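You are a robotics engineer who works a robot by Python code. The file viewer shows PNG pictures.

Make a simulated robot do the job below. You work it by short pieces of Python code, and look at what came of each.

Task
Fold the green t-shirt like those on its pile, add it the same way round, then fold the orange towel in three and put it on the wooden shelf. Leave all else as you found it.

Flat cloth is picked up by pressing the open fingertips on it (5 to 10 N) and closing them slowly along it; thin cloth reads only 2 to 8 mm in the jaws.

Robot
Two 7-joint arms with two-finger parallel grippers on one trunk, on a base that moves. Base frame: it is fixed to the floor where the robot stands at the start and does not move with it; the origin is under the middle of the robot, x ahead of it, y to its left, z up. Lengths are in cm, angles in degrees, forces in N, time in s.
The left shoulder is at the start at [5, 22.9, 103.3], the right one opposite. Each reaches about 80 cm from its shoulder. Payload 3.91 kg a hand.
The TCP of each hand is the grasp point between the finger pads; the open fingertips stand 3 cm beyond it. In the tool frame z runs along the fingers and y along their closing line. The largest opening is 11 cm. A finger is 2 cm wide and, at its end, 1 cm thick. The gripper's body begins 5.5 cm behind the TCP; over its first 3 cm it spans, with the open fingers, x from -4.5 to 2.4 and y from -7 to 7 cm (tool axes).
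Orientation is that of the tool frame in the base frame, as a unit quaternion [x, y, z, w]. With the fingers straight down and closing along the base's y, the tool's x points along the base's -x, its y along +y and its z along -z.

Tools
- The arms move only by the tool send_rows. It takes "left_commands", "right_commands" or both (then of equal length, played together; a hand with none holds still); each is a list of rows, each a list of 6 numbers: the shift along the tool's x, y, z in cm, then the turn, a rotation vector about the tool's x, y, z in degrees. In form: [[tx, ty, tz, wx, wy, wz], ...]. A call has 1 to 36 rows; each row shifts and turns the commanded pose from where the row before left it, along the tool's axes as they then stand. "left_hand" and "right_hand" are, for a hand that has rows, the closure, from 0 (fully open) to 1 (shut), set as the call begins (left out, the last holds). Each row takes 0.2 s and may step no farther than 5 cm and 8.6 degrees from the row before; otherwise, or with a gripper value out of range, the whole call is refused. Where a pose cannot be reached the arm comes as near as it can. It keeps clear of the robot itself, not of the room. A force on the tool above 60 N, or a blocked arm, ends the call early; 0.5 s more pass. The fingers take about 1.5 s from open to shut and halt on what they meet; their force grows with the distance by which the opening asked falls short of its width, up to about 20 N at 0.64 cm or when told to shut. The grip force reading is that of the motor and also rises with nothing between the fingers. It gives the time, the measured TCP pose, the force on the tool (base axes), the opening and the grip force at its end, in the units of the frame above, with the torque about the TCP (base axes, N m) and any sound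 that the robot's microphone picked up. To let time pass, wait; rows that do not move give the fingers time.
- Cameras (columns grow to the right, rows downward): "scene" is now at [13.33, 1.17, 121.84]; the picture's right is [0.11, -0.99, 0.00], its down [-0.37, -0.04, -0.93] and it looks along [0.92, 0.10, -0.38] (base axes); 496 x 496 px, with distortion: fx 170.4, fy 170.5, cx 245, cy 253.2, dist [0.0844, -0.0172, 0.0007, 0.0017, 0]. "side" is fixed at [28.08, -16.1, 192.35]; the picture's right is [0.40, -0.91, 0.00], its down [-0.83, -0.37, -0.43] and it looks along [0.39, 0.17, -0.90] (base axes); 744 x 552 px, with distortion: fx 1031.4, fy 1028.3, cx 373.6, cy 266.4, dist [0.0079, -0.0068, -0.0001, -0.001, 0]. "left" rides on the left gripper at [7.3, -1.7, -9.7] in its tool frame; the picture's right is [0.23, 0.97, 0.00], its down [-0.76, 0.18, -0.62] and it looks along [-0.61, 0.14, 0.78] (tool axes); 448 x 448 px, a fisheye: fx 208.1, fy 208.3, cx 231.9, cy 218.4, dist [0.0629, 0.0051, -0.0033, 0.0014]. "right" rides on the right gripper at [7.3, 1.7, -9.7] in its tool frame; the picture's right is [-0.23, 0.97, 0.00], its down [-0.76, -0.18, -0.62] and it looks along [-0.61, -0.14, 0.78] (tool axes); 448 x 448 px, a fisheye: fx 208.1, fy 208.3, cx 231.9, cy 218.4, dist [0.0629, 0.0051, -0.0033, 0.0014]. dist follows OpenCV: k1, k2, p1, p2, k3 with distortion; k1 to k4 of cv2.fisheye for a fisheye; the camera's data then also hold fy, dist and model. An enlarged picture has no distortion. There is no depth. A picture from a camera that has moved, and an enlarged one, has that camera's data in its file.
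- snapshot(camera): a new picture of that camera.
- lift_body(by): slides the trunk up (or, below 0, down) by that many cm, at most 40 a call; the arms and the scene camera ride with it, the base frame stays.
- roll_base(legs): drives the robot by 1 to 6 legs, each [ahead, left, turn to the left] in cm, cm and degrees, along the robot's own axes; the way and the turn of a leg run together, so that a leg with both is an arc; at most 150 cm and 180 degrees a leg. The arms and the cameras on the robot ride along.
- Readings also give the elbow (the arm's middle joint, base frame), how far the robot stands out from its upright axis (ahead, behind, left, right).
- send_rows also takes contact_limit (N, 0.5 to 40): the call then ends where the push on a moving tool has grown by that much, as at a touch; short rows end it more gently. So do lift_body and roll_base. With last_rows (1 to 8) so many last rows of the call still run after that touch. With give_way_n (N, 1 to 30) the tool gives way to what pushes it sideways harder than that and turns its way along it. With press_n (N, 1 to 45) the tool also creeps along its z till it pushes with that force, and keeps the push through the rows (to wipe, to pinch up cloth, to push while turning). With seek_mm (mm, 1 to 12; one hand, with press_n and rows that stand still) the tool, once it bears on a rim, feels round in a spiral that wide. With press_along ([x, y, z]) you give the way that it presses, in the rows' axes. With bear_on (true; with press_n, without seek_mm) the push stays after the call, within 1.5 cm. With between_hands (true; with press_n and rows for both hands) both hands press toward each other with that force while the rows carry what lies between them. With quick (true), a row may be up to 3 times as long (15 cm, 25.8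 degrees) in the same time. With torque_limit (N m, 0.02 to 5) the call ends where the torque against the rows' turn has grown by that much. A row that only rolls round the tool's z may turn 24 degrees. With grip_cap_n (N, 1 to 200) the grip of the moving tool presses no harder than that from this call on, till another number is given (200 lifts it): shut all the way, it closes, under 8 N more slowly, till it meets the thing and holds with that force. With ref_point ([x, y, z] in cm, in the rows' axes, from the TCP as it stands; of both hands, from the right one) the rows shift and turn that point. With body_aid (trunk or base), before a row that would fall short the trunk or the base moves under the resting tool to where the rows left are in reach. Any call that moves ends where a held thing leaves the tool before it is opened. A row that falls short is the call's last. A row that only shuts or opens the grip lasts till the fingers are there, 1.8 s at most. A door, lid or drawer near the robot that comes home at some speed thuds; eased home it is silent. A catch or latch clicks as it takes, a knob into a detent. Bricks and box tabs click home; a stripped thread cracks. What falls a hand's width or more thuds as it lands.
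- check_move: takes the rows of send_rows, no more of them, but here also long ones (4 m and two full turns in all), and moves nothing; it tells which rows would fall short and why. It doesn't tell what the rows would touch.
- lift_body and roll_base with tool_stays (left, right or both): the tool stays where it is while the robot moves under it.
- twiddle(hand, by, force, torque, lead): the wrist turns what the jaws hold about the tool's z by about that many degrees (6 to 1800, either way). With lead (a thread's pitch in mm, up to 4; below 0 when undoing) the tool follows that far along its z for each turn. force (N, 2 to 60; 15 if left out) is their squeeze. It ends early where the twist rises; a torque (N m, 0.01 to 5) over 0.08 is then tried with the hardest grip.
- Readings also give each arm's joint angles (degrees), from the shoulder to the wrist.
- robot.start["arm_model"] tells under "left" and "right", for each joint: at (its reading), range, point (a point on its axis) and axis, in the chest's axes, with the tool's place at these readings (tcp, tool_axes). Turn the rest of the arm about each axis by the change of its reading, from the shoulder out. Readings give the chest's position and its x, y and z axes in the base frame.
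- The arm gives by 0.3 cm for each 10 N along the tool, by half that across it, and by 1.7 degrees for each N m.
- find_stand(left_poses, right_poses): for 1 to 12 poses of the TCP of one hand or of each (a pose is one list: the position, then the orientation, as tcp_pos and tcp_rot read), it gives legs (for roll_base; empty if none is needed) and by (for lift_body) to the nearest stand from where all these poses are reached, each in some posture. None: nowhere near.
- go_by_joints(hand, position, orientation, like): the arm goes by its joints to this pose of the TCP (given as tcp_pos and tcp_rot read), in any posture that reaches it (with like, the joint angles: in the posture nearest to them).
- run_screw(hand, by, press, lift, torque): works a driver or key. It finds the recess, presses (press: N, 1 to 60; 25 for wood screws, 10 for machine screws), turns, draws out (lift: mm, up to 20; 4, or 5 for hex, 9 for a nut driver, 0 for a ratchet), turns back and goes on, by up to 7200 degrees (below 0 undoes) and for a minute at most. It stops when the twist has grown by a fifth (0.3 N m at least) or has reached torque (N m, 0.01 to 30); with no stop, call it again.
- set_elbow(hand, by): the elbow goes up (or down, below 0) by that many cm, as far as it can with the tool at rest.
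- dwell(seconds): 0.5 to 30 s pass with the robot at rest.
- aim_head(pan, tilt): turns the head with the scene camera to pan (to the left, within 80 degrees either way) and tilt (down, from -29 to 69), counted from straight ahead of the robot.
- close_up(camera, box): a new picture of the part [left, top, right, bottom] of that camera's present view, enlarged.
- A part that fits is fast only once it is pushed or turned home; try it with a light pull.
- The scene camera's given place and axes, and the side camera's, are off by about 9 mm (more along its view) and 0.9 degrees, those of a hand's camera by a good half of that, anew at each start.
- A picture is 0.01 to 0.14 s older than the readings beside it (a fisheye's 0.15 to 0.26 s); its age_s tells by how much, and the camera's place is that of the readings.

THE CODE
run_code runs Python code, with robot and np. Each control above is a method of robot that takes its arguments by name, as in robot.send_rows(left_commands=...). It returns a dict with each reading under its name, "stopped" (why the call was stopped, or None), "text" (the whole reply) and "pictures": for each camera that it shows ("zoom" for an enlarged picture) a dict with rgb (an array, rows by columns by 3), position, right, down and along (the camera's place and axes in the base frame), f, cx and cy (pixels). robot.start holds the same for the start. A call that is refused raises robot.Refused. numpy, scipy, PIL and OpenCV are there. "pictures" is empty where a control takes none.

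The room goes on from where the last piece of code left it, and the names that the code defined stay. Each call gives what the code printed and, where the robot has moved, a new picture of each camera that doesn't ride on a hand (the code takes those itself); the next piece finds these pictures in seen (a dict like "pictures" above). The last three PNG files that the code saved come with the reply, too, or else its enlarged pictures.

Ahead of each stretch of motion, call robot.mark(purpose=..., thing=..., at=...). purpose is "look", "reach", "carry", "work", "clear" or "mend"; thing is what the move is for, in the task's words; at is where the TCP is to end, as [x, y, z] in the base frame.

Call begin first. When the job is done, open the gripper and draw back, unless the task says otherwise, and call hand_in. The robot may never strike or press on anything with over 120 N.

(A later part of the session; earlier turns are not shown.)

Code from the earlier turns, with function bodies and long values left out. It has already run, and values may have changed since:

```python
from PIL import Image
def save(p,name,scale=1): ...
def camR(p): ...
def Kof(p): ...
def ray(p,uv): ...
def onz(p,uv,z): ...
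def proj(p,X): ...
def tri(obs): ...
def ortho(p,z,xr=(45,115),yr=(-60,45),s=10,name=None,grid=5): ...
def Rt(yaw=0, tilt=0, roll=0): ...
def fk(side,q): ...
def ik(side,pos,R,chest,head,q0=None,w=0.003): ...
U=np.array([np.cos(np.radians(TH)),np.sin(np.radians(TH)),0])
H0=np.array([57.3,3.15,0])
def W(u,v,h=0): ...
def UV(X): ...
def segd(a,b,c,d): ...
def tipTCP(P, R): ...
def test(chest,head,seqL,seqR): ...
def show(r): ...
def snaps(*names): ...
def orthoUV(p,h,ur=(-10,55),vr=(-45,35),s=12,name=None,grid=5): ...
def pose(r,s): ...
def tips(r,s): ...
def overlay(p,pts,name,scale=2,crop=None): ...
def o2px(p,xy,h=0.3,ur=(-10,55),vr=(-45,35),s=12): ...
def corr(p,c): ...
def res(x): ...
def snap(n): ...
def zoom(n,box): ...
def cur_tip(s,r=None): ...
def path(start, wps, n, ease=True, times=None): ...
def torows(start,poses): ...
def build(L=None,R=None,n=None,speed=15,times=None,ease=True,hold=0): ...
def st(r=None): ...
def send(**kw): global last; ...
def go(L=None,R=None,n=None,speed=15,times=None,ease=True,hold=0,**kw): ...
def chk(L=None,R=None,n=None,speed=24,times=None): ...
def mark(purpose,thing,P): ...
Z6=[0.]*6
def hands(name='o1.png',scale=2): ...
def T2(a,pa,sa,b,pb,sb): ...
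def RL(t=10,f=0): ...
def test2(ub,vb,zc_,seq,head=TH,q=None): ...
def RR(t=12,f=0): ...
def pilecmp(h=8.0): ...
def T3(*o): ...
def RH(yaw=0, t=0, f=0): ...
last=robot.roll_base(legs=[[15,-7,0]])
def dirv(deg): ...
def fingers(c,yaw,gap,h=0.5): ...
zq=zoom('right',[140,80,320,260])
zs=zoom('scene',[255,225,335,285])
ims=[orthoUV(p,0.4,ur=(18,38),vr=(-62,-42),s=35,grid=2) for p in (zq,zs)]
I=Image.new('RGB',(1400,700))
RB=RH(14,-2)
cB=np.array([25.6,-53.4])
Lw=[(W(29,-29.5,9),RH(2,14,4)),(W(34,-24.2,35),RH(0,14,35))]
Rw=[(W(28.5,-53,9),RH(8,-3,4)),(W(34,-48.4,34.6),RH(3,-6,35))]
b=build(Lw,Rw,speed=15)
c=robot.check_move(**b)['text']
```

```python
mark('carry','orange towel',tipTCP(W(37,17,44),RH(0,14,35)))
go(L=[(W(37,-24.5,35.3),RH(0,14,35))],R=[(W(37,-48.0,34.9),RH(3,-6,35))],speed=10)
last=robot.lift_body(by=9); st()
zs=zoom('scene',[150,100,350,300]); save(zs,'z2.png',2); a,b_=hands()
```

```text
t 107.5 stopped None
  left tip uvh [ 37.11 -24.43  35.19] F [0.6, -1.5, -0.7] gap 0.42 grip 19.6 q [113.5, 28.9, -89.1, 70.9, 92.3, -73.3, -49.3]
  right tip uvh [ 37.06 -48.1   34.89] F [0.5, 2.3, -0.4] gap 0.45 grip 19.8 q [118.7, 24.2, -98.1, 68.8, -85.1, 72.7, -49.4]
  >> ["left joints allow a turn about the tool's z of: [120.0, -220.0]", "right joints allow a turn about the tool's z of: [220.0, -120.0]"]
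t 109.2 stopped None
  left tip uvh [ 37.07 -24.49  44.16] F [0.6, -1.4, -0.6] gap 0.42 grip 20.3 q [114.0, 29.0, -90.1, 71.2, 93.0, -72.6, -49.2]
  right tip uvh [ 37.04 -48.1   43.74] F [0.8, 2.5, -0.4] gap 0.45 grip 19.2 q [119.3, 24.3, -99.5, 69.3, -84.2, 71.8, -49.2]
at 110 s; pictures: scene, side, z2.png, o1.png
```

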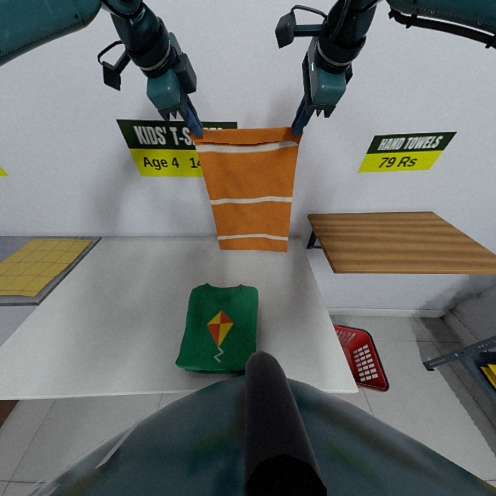

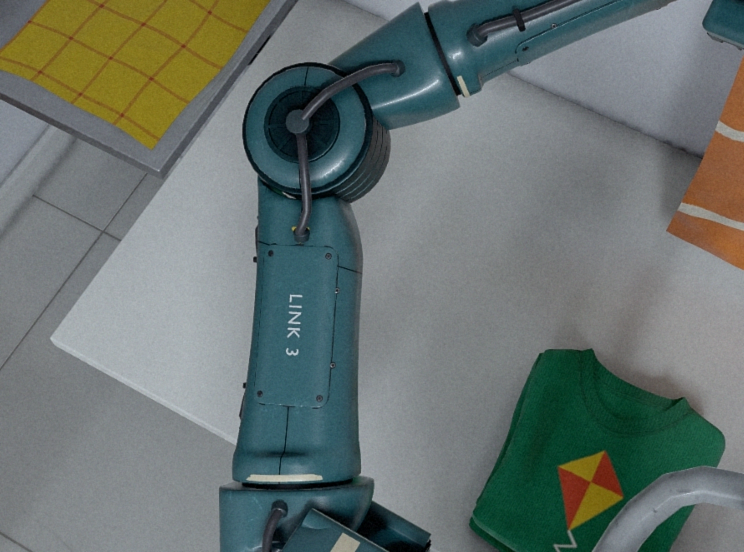

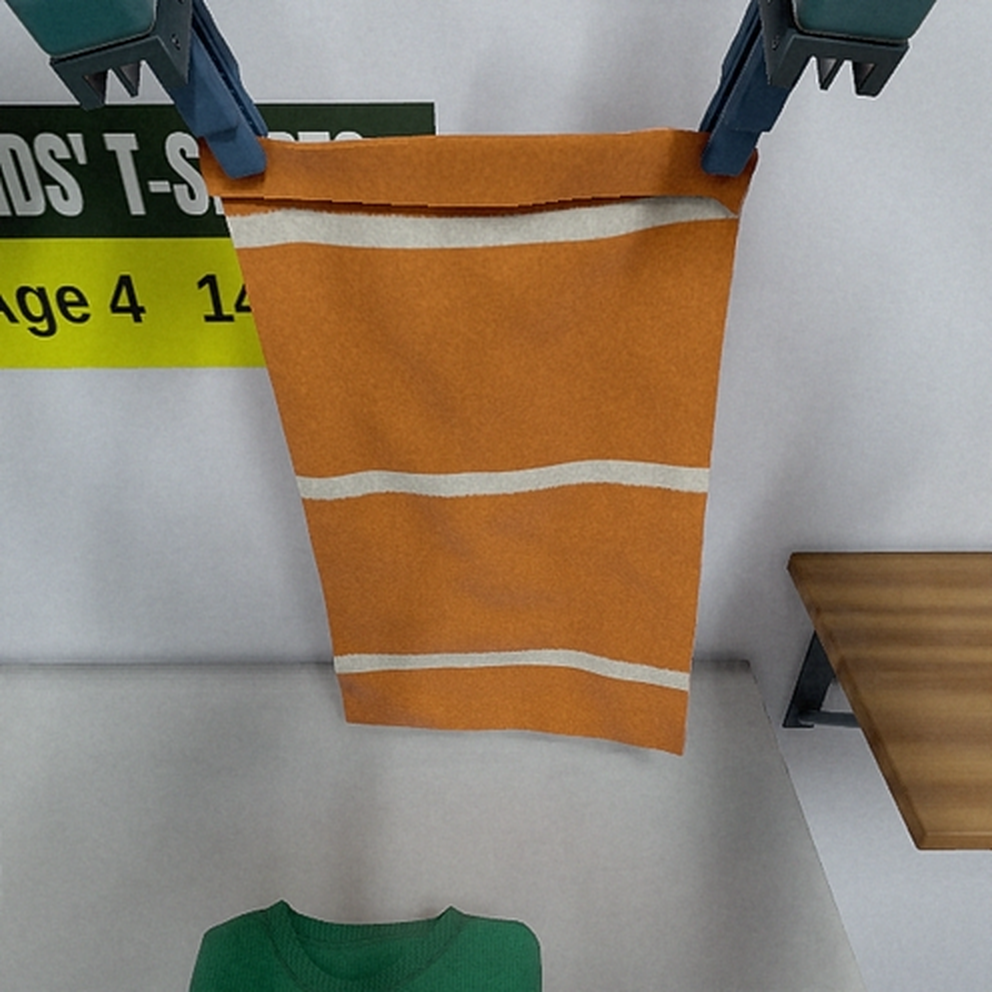

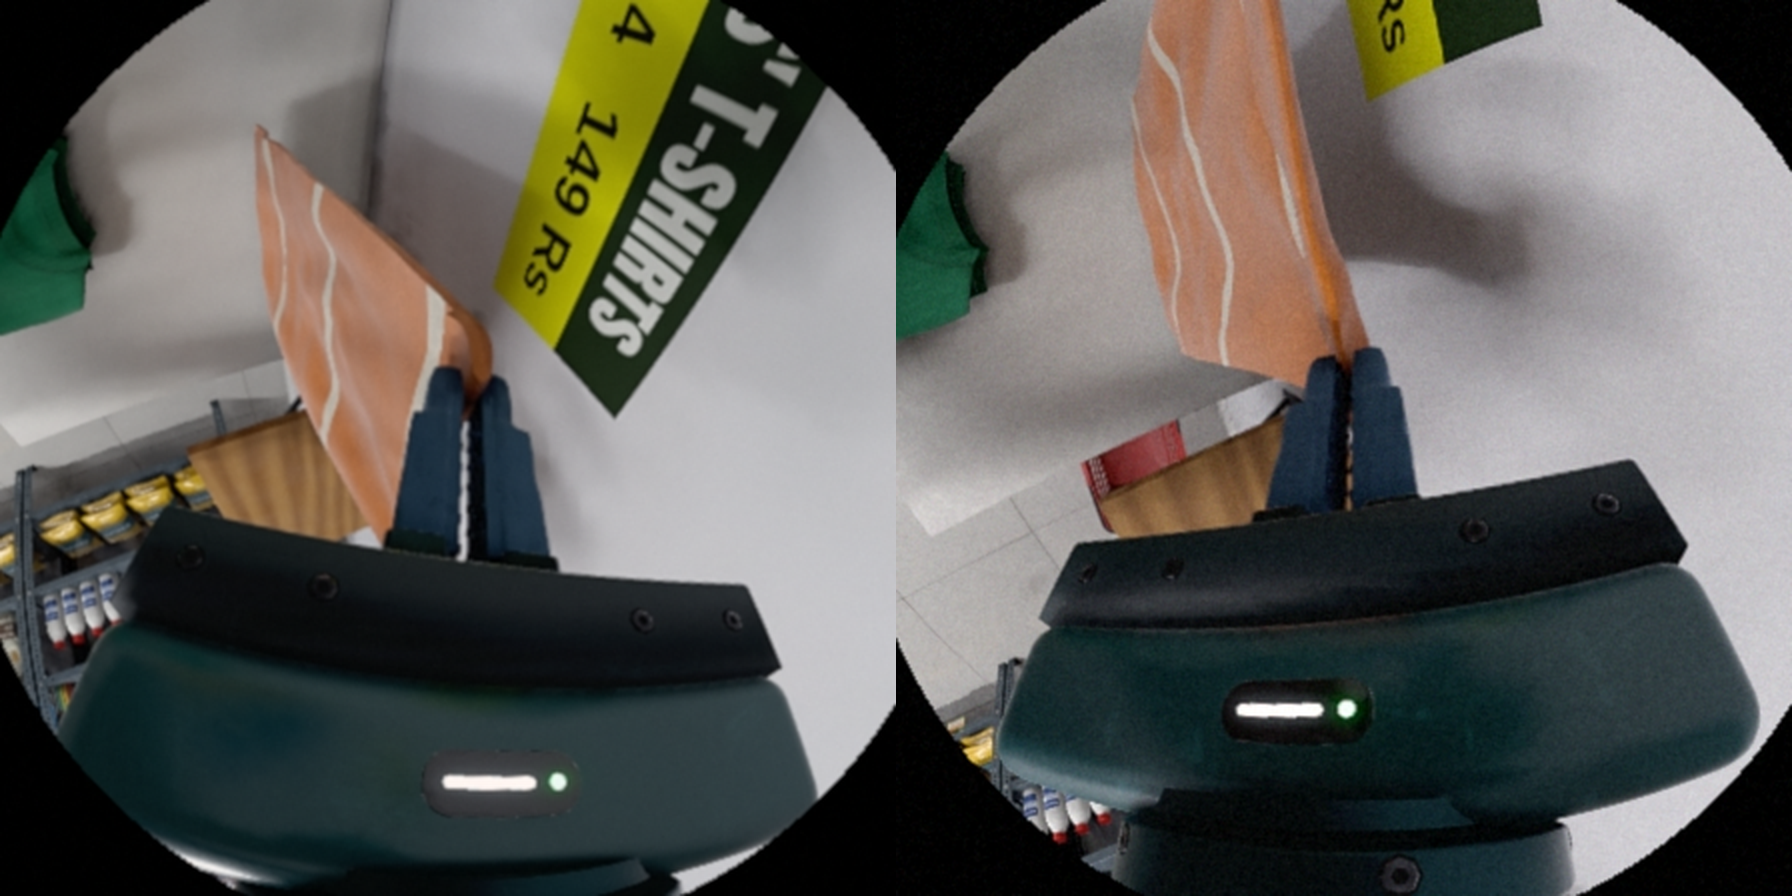

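```python
def onu(p,px,u):
    d=ray(p,px); o=p['position']; t=(u-(o-H0)@U)/(d@U); return UV(o+d*t[:,None])
print(onu(zs,np.array([(347,722),(684,755),(515,731),(336,664),(688,682),(298,487),(708,480),(233,233),(738,207),(480,137),(480,206)])/2,37.5))
d=snap('side'); print(T3((zs,(347,722),2),(d,(667,230),1)))
last=robot.roll_base(legs=[[0,39,0]]); st(); print(last['robot x, y, heading'],UV(np.array(last['chest position'])))
```

```text
[[ 37.5  -25.23   4.9 ]
 [ 37.5  -53.36   0.98]
 [ 37.5  -38.98   3.84]
 [ 37.5  -25.05  11.01]
 [ 37.5  -52.33   9.1 ]
 [ 37.5  -24.33  25.78]
 [ 37.5  -50.75  26.15]
 [ 37.5  -23.07  40.38]
 [ 37.5  -49.48  41.44]
 [ 37.5  -36.12  44.52]
 [ 37.5  -36.12  41.55]]
(array([ 36.9 , -25.26,   5.39]), [0.11, 0.11])
t 116.1 stopped None
  left tip uvh [37.21 14.65 44.23] F [0.6, -1.4, -0.6] gap 0.42 grip 19.7 q [114.1, 28.9, -90.1, 71.1, 93.0, -72.7, -49.2]
  right tip uvh [37.27 -8.97 43.84] F [1.0, 2.0, -0.4] gap 0.45 grip 19.6 q [119.4, 24.2, -99.5, 69.1, -84.2, 71.9, -49.4]
[30.21, 8.38, -5.4] [-27.33   2.61  40.69]
at 116 s; pictures: scene, side
```

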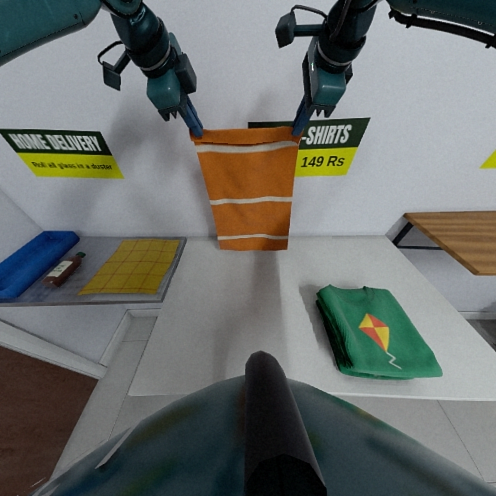

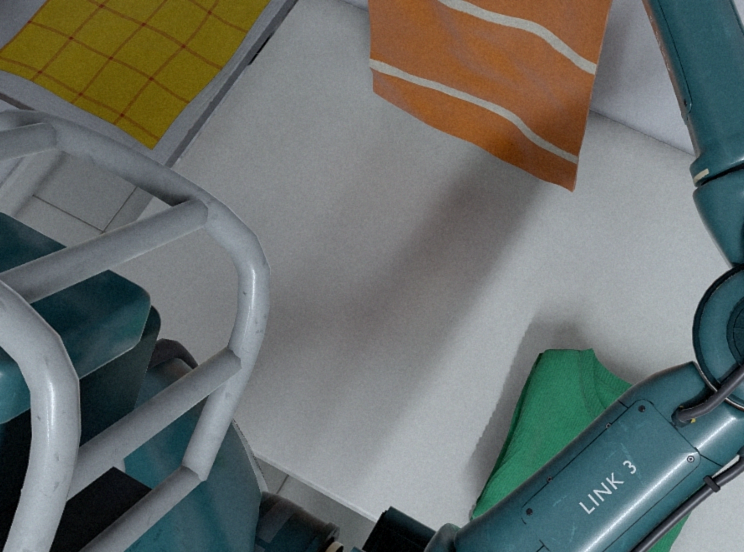

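```python
vt=2.8
def TW(pts,half=11.7): return [(W(u,vt+half,h+0.35),RH(0,14,f)) for u,h,f in pts],[(W(u,vt-half,h),RH(3,-6,f)) for u,h,f in pts]
pts=[(34.8,39,33),(27,33,27),(14,21,13),(2.5,10.5,2)]
Lw,Rw=TW(pts)
L2,R2=TW(pts+[(9,7.5,-15),(14.3,2.3,-30)]); chk(L2,R2,n=30)
b=build(Lw,Rw,speed=14); c=robot.check_move(**b)['text']; print(len(b['left_commands']),c)
if 'every row' in c:
    mark('work','orange towel',tipTCP(*Lw[-1]))
    send(**b)
    a,b_=hands('o2.png'); d=snap('side'); s_=snap('scene')
    ims=[orthoUV(p,0.4,ur=(-8,45),vr=(-18,24),s=16) for p in (d,s_)]
    I=Image.new('RGB',(672*2,848)); [I.paste(m,(672*i,0)) for i,m in enumerate(ims)]; I.save('o1.png')
```

```text
30 rows: every row is in reach
21 every row is in reach
t 121.3 stopped None
  left tip uvh [ 2.49 14.55 10.88] F [0.7, -0.4, -0.1] gap 0.42 grip 20.1 q [89.3, 52.2, -110.1, 137.3, 72.6, -62.3, -2.2]
  right tip uvh [ 2.41 -8.82 10.52] F [0.4, 0.3, 0.1] gap 0.45 grip 19.7 q [98.7, 40.3, -118.6, 134.6, -104.0, 63.3, 2.4]
  >> ["left joints allow a turn about the tool's z of: [180.0, -180.0]", "right joints allow a turn about the tool's z of: [170.0, -180.0]"]
at 122 s; pictures: scene, side, o2.png, o1.png
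```

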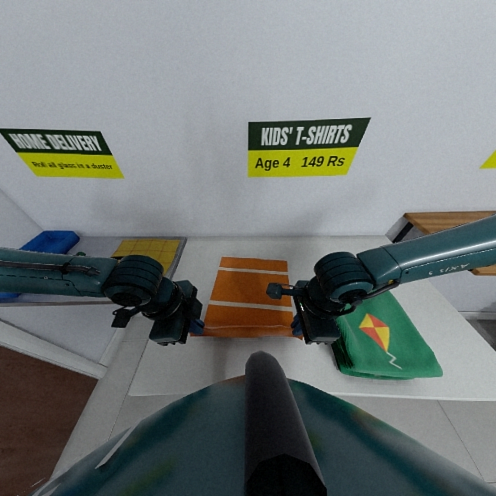

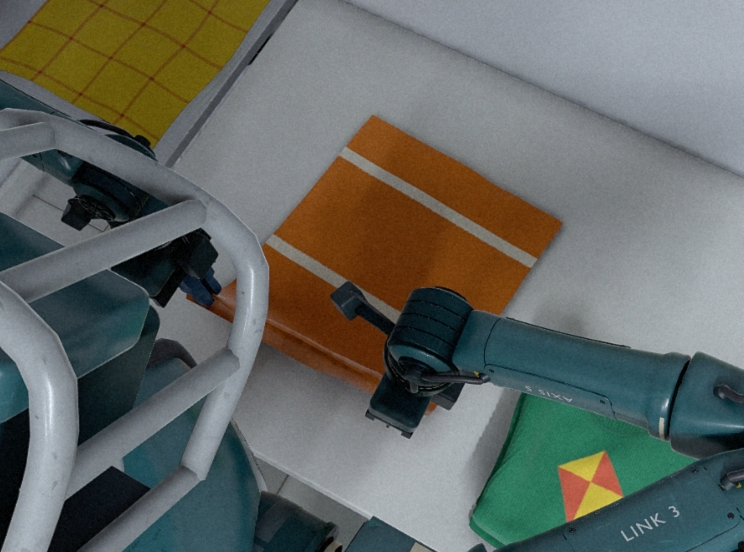

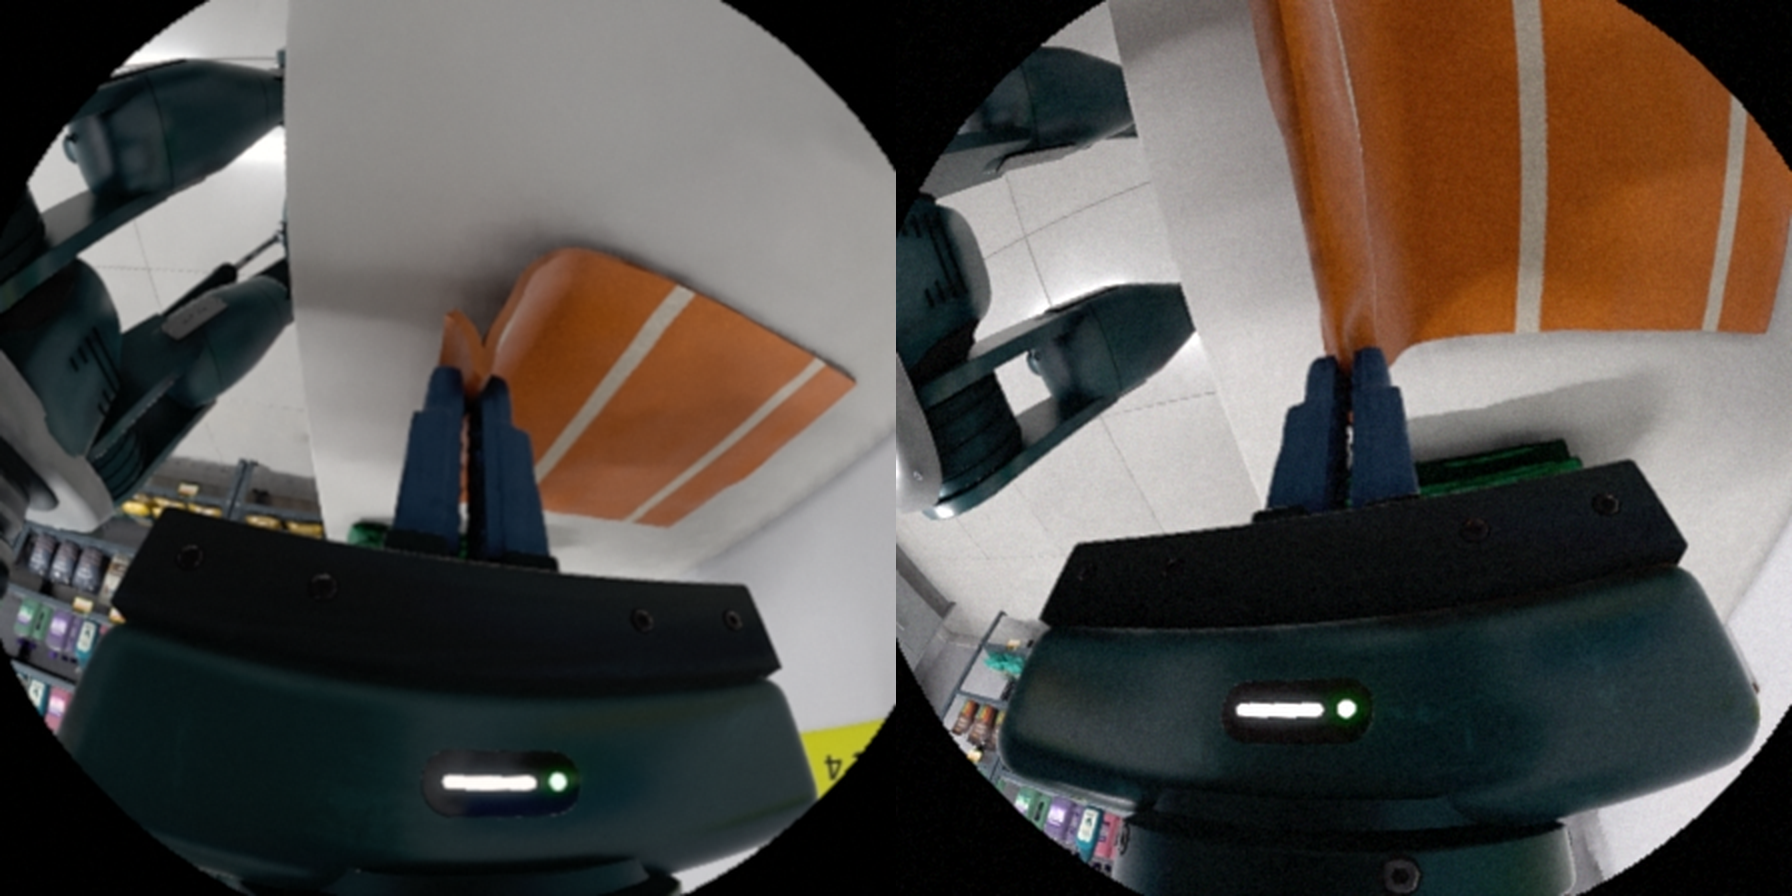

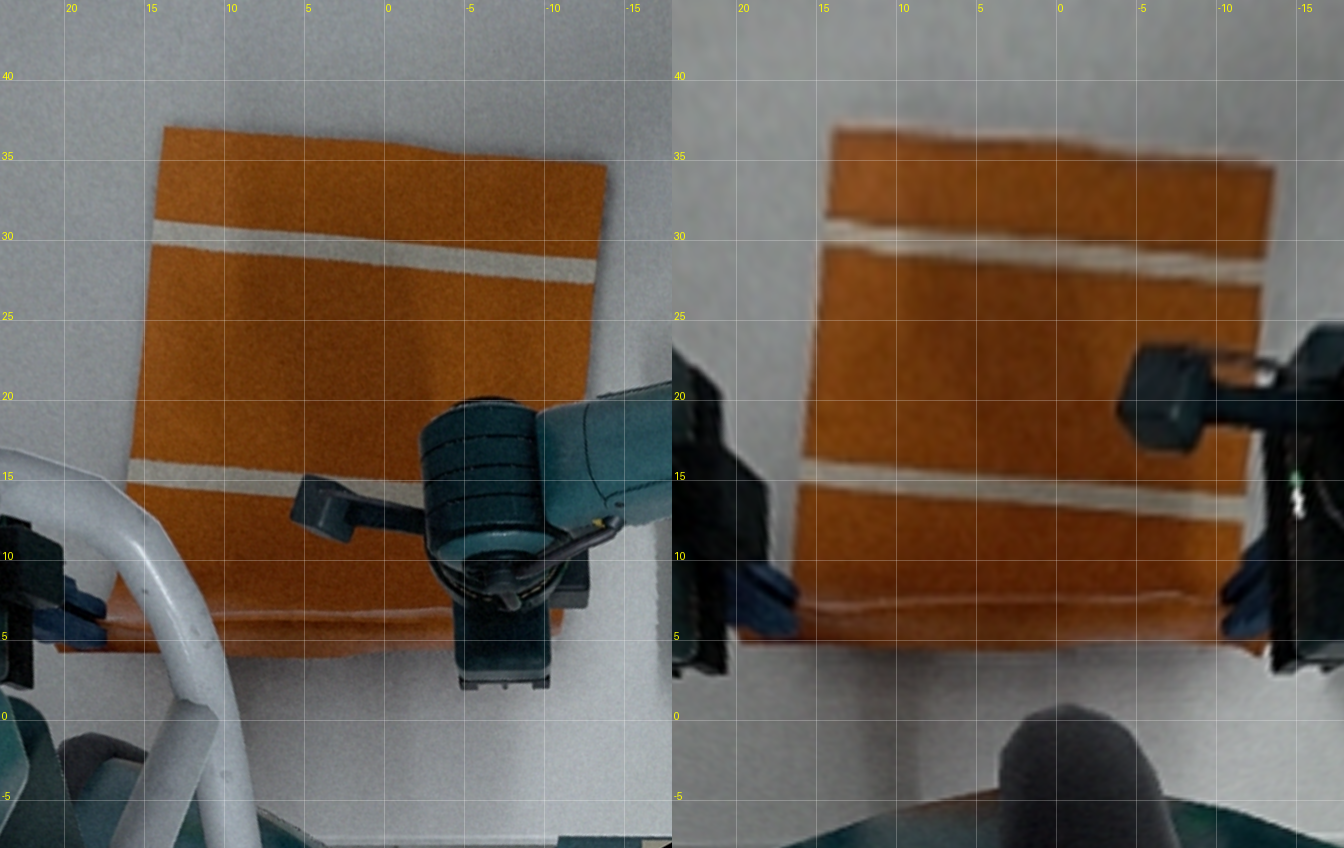

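```python
ty=-4.9; Fc=np.array([35.9,-0.05]); e=dirv(ty); nn=dirv(ty+90)
def TP(x,n,h): return W(*(Fc-x*e+n*nn),h)
pts=[(27.5,7.6,-13,0.6),(23,3.7,-26,1),(21.4,2.4,-30,1)]
Lw=[(TP(x,12.0,h+0.35),RH(ty*k,14,f)) for x,h,f,k in pts]; Rw=[(TP(x,-11.5,h),RH(3+ty*k,-6,f)) for x,h,f,k in pts]
b=build(Lw,Rw,speed=11); c=robot.check_move(**b)['text']; print(len(b['left_commands']),c)
def tview(h=0.6,ur=(-2,42),vr=(-18,24)):
    d=snap('side'); s_=snap('scene'); ims=[orthoUV(p,h,ur=ur,vr=vr,s=18) for p in (d,s_)]
    I=Image.new('RGB',(ims[0].width*2,ims[0].height)); [I.paste(m,(ims[0].width*i,0)) for i,m in enumerate(ims)]; I.save('o1.png')
if 'every row' in c:
    mark('work','orange towel',tipTCP(*Lw[-1]))
    send(**b); a,b_=hands('o2.png'); tview()
```

```text
10 every row is in reach
t 123.9 stopped None
  left tip uvh [15.51 13.63  2.7 ] F [0.7, 0.6, 0.2] gap 0.42 grip 19.8 q [76.2, 23.7, -104.8, 66.5, 116.3, -81.9, -54.4]
  right tip uvh [13.66 -9.67  2.48] F [0.3, -1.2, 1.2] gap 0.45 grip 20.2 q [80.6, 24.9, -112.2, 73.5, -63.3, 78.2, -45.8]
  >> ["left joints allow a turn about the tool's z of: [120.0, -240.0]", "right joints allow a turn about the tool's z of: [230.0, -130.0]"]
at 124 s; pictures: scene, side, o2.png, o1.png
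```

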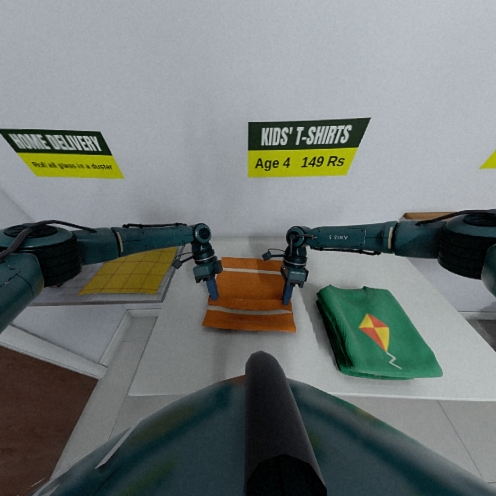

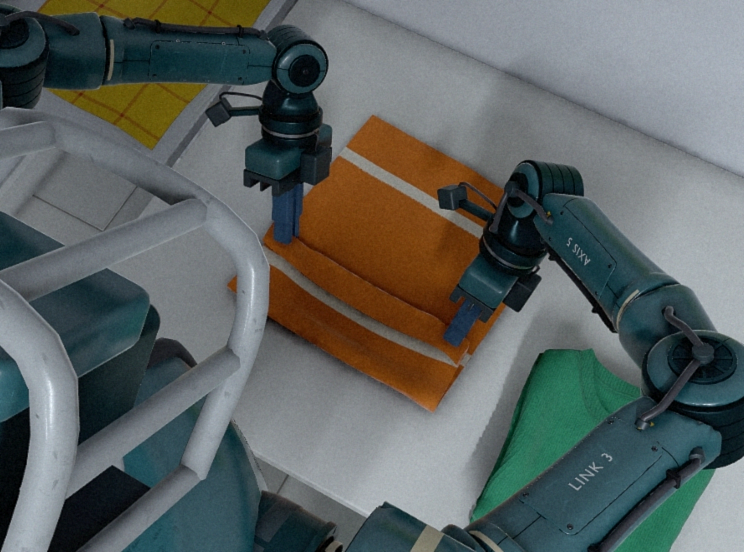

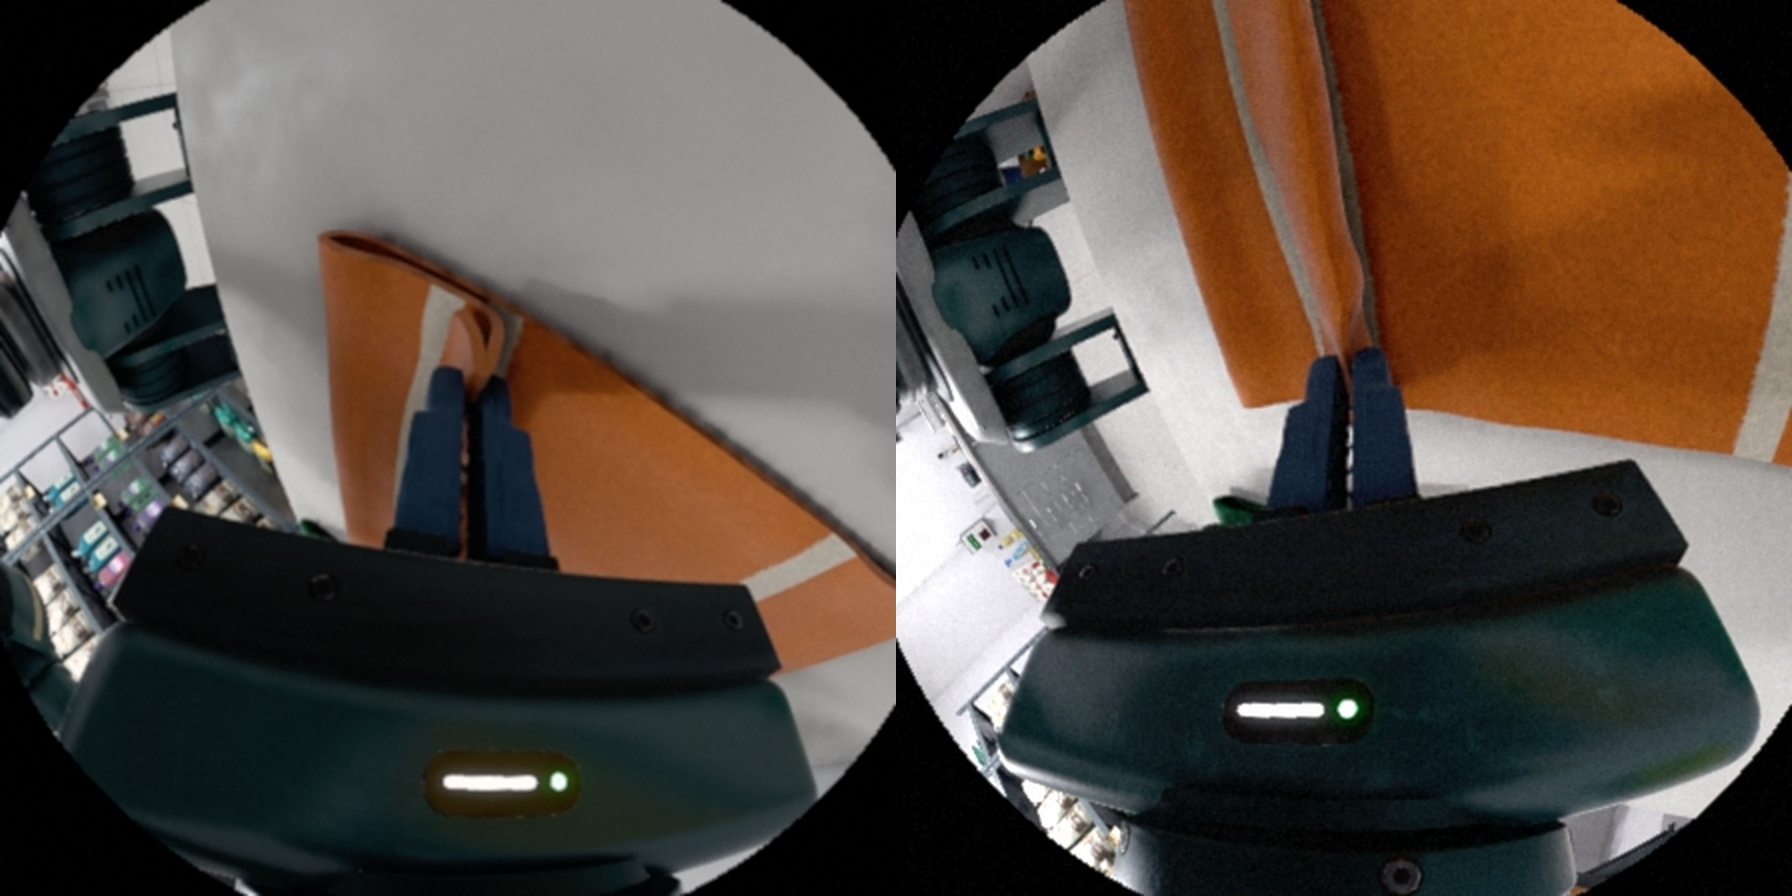

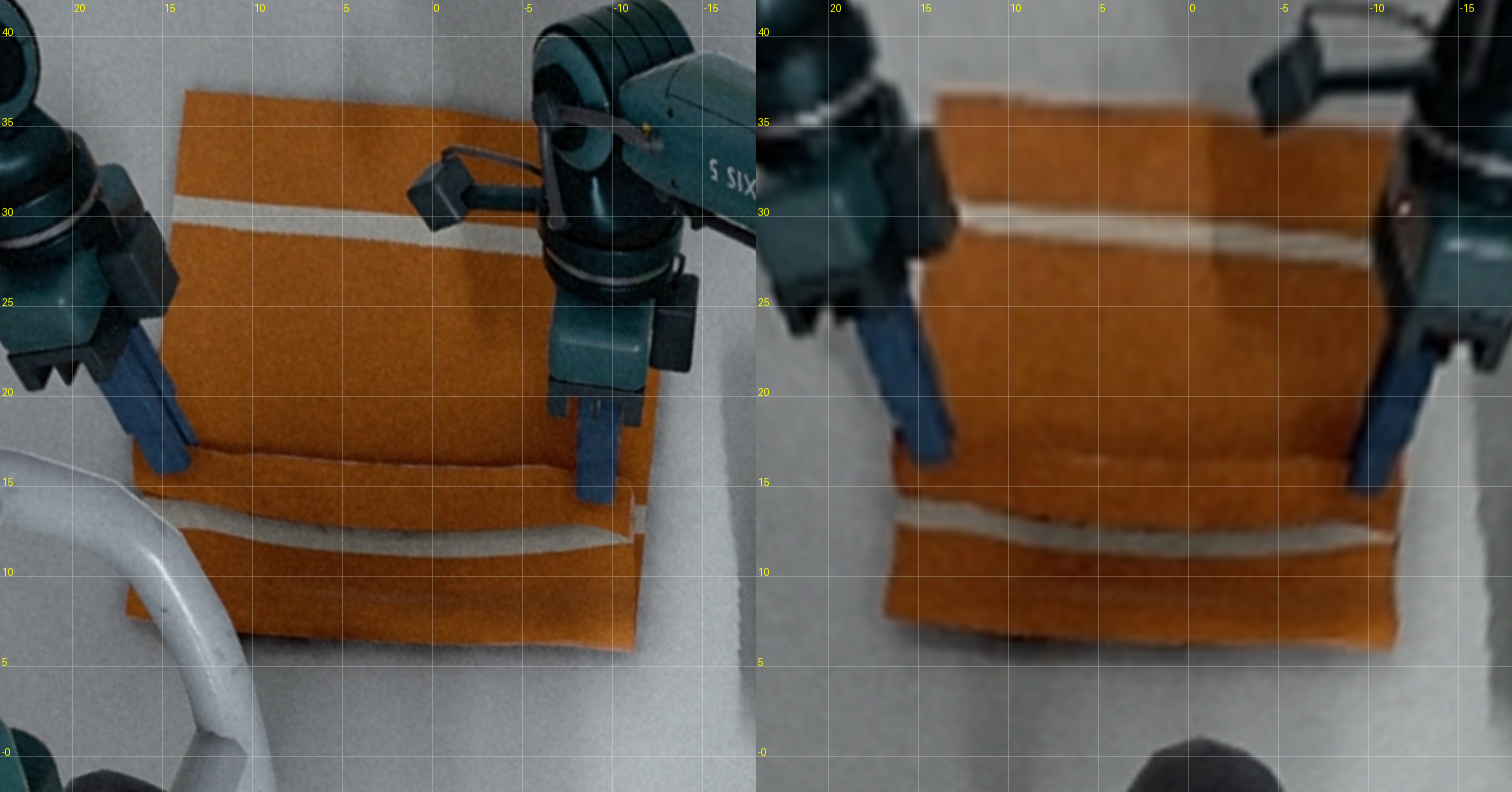

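```python
LA=RH(ty,14,-30); RA=RH(3+ty,-6,-30)
go(L=[(TP(22.8,11.9,2.9),LA)],R=[(TP(23.5,-11.7,2.6),RA)],n=4)
mark('clear','orange towel',tipTCP(TP(19,12,8),LA))
go(L=[(TP(22.7,12.0,3.0),LA),(TP(19.5,12.5,7.5),RH(ty,14,-24))],R=[(TP(23.4,-11.8,2.7),RA),(TP(20,-12.3,7.2),RH(ty,-6,-24))],n=6,times=[2.5,6],ease=False,left_hand=0.62,right_hand=0.62)
a,b_=hands('o2.png'); tview()
```

```text
t 125.1 stopped None
  left tip uvh [14.25 13.79  2.86] F [0.3, 0.4, 0.3] gap 0.42 grip 19.6 q [76.4, 25.9, -104.9, 71.2, 115.5, -80.7, -52.2]
  right tip uvh [11.51 -9.67  2.61] F [0.4, -1.0, 1.2] gap 0.45 grip 20.5 q [81.2, 27.1, -112.9, 79.7, -64.5, 76.4, -42.1]
  >> ["left joints allow a turn about the tool's z of: [120.0, -240.0]", "right joints allow a turn about the tool's z of: [230.0, -130.0]"]
t 126.9 stopped None
  left tip uvh [17.59 14.08  7.47] F [0.2, 0.4, -0.1] gap 4.2 grip 0.1 q [82.4, 27.5, -103.7, 73.1, 115.4, -81.3, -51.2]
  right tip uvh [ 14.92 -10.63   7.17] F [0.4, -1.0, 0.7] gap 4.14 grip 0.1 q [88.1, 30.1, -112.3, 82.5, -64.1, 76.4, -39.6]
  >> ["left joints allow a turn about the tool's z of: [120.0, -240.0]", "right joints allow a turn about the tool's z of: [220.0, -130.0]"]
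at 127 s; pictures: scene, side, o2.png, o1.png
```

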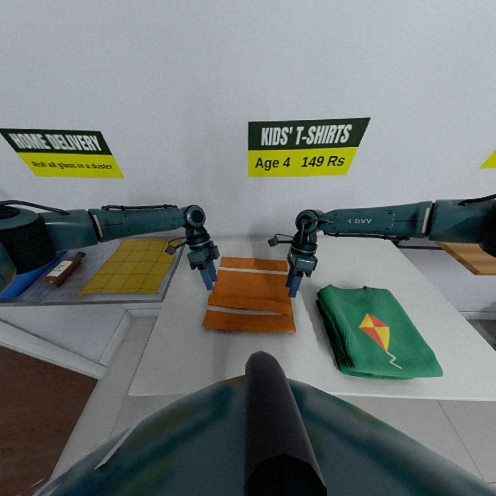

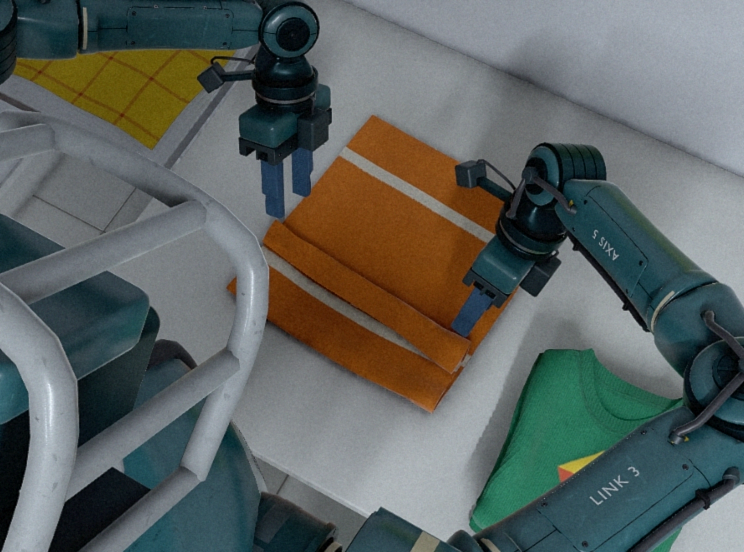

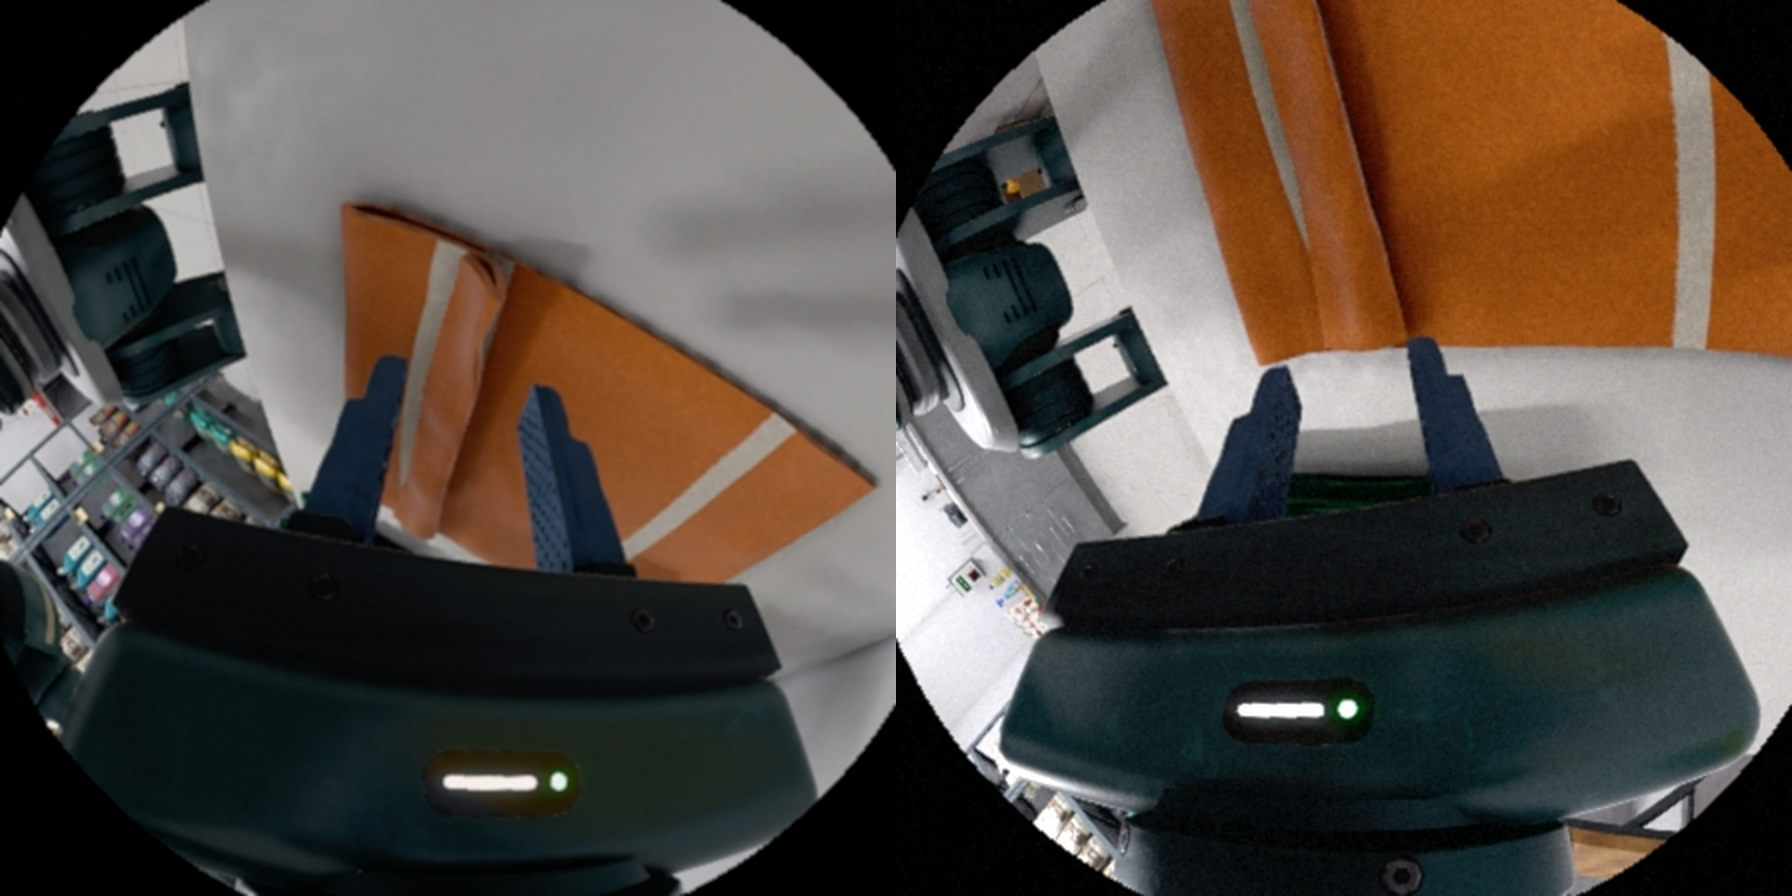

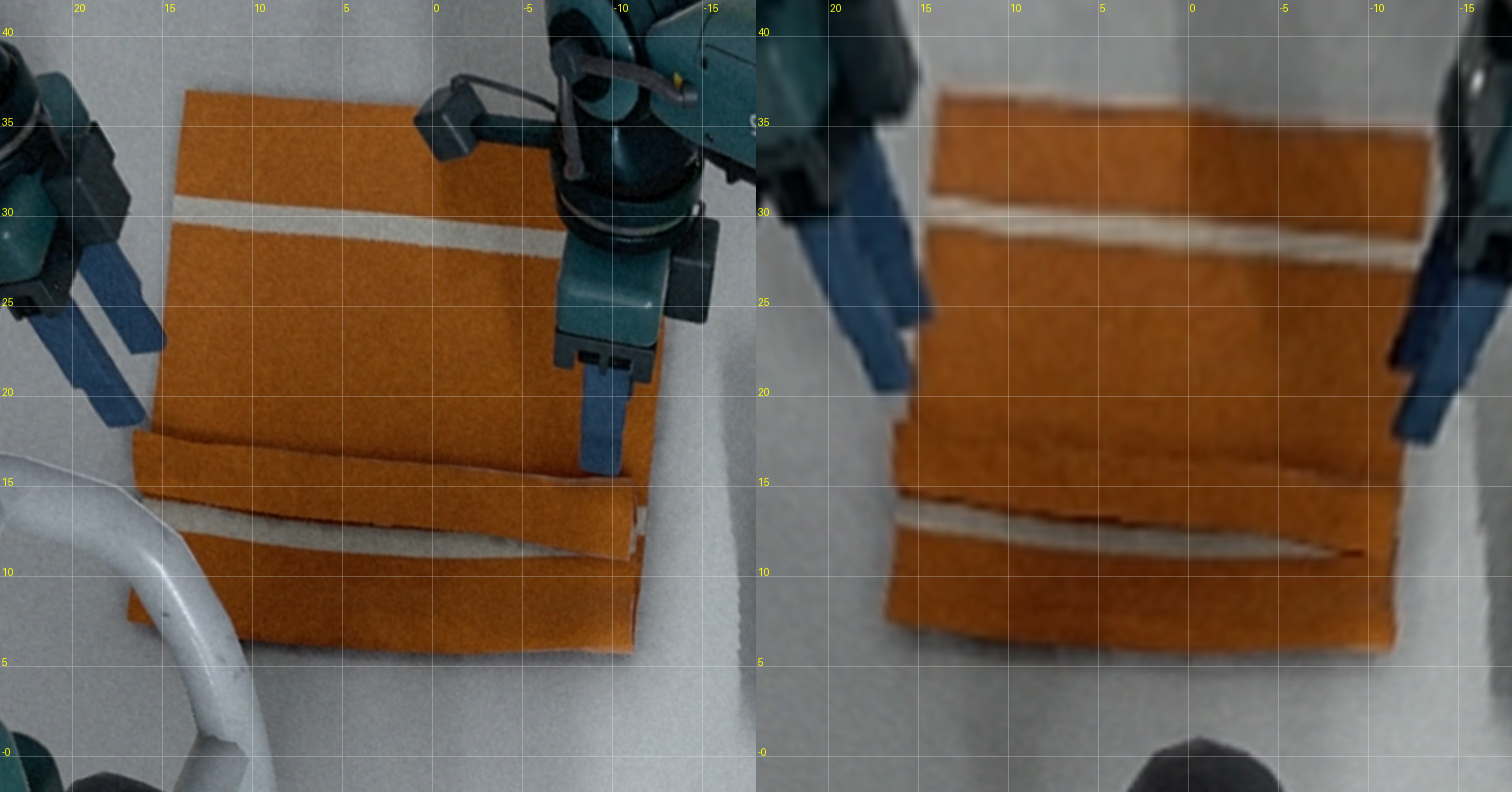

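```python
zq=zoom('left',[160,70,290,200]); save(zq,'z1.png',2); zs=zoom('scene',[195,270,305,350]); save(zs,'z2.png',2); zd=zoom('side',[400,300,500,420]); save(zd,'z3.png',1.3)
```

```text
at 127 s; pictures: z1.png, z2.png, z3.png
```

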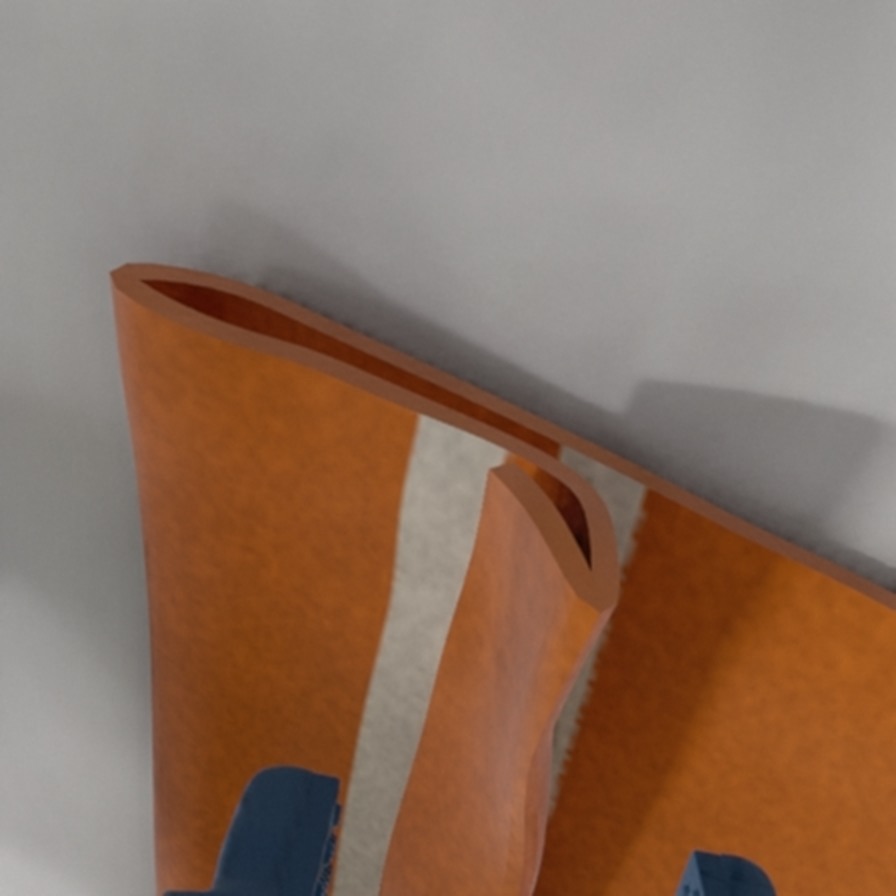

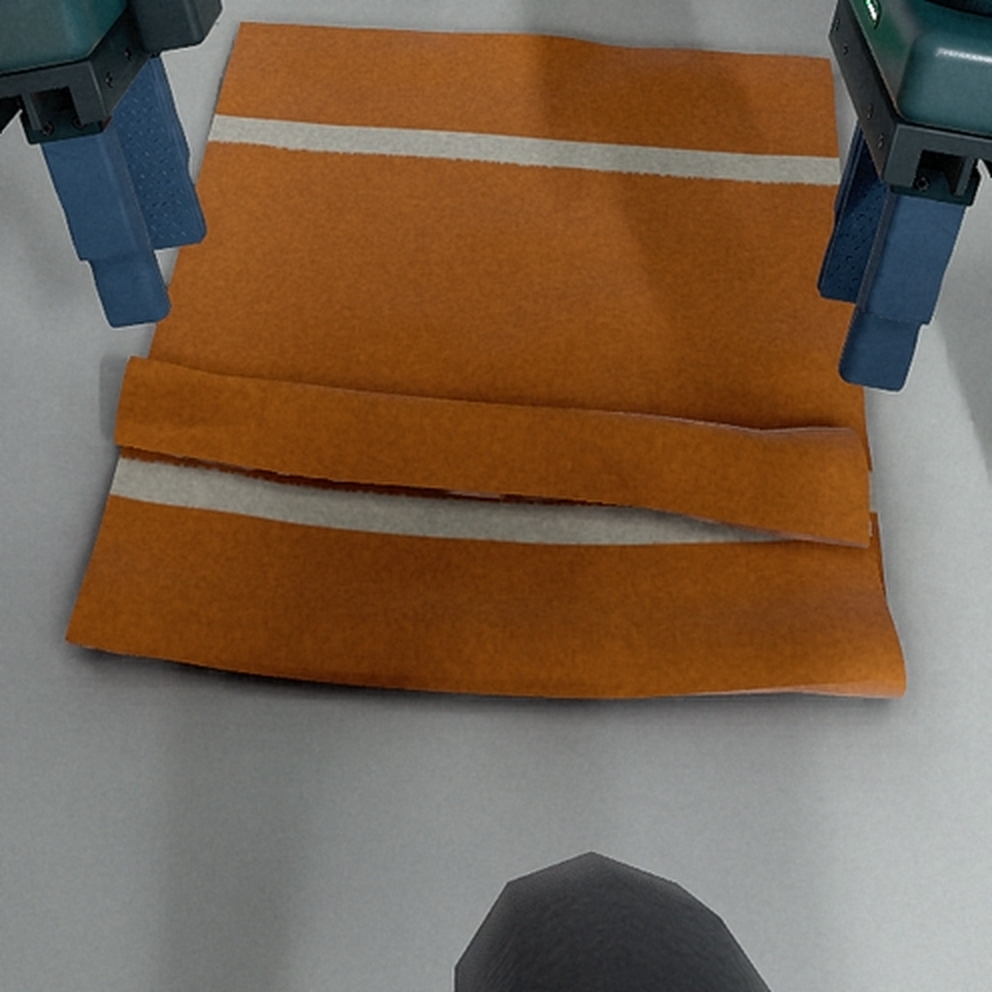

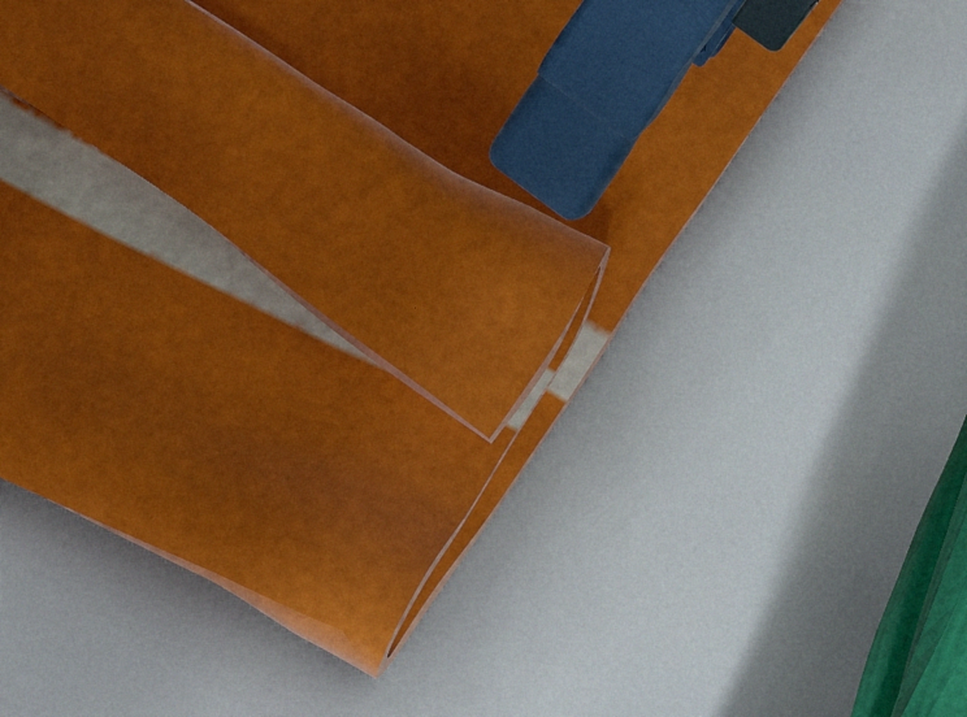

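```python
LS=RH(ty,4,2.5); RS=RH(ty,-4,2.5)
pL=np.array([11.8,11.3]); pR=np.array([9.9,-7.0])
mark('mend','orange towel',tipTCP(W(*pL,0.6),LS))
go(L=[(W(pL[0]+0.8,pL[1]+0.6,4.5),RH(ty,7,-4)),(W(*pL,2.0),LS)],R=[(W(pR[0]+0.8,pR[1]-0.6,4.5),RH(ty,-5,-4)),(W(*pR,2.0),RS)],speed=14,left_hand=1,right_hand=1,grip_cap_n=200)
zs=zoom('scene',[195,270,305,350]); overlay(zs,fingers(pL,ty,0,0.9)+fingers(pR,ty,0,0.9),'z2.png',2)
a,b_=snap('left'),snap('right')
I=Image.new('RGB',(1792,896)); I.paste(overlay(a,fingers(pL,ty,0,0.9),None),(0,0)); I.paste(overlay(b_,fingers(pR,ty,0,0.9),None),(896,0)); I.save('o1.png')
```

```text
t 128.3 stopped None
  left tip uvh [11.8  11.23  1.94] F [0.6, 0.2, 0.3] gap 0.0 grip 15.8 q [85.4, 29.3, -116.5, 107.5, 74.4, -60.0, -11.4]
  right tip uvh [ 9.93 -6.95  1.92] F [0.2, 0.3, 0.2] gap 0.0 grip 10.2 q [91.7, 27.9, -125.1, 112.2, -106.3, 54.1, 4.1]
  >> ["left joints allow a turn about the tool's z of: [160.0, -190.0]", "right joints allow a turn about the tool's z of: [180.0, -180.0]"]
at 128 s; pictures: scene, side, z2.png, o1.png
```

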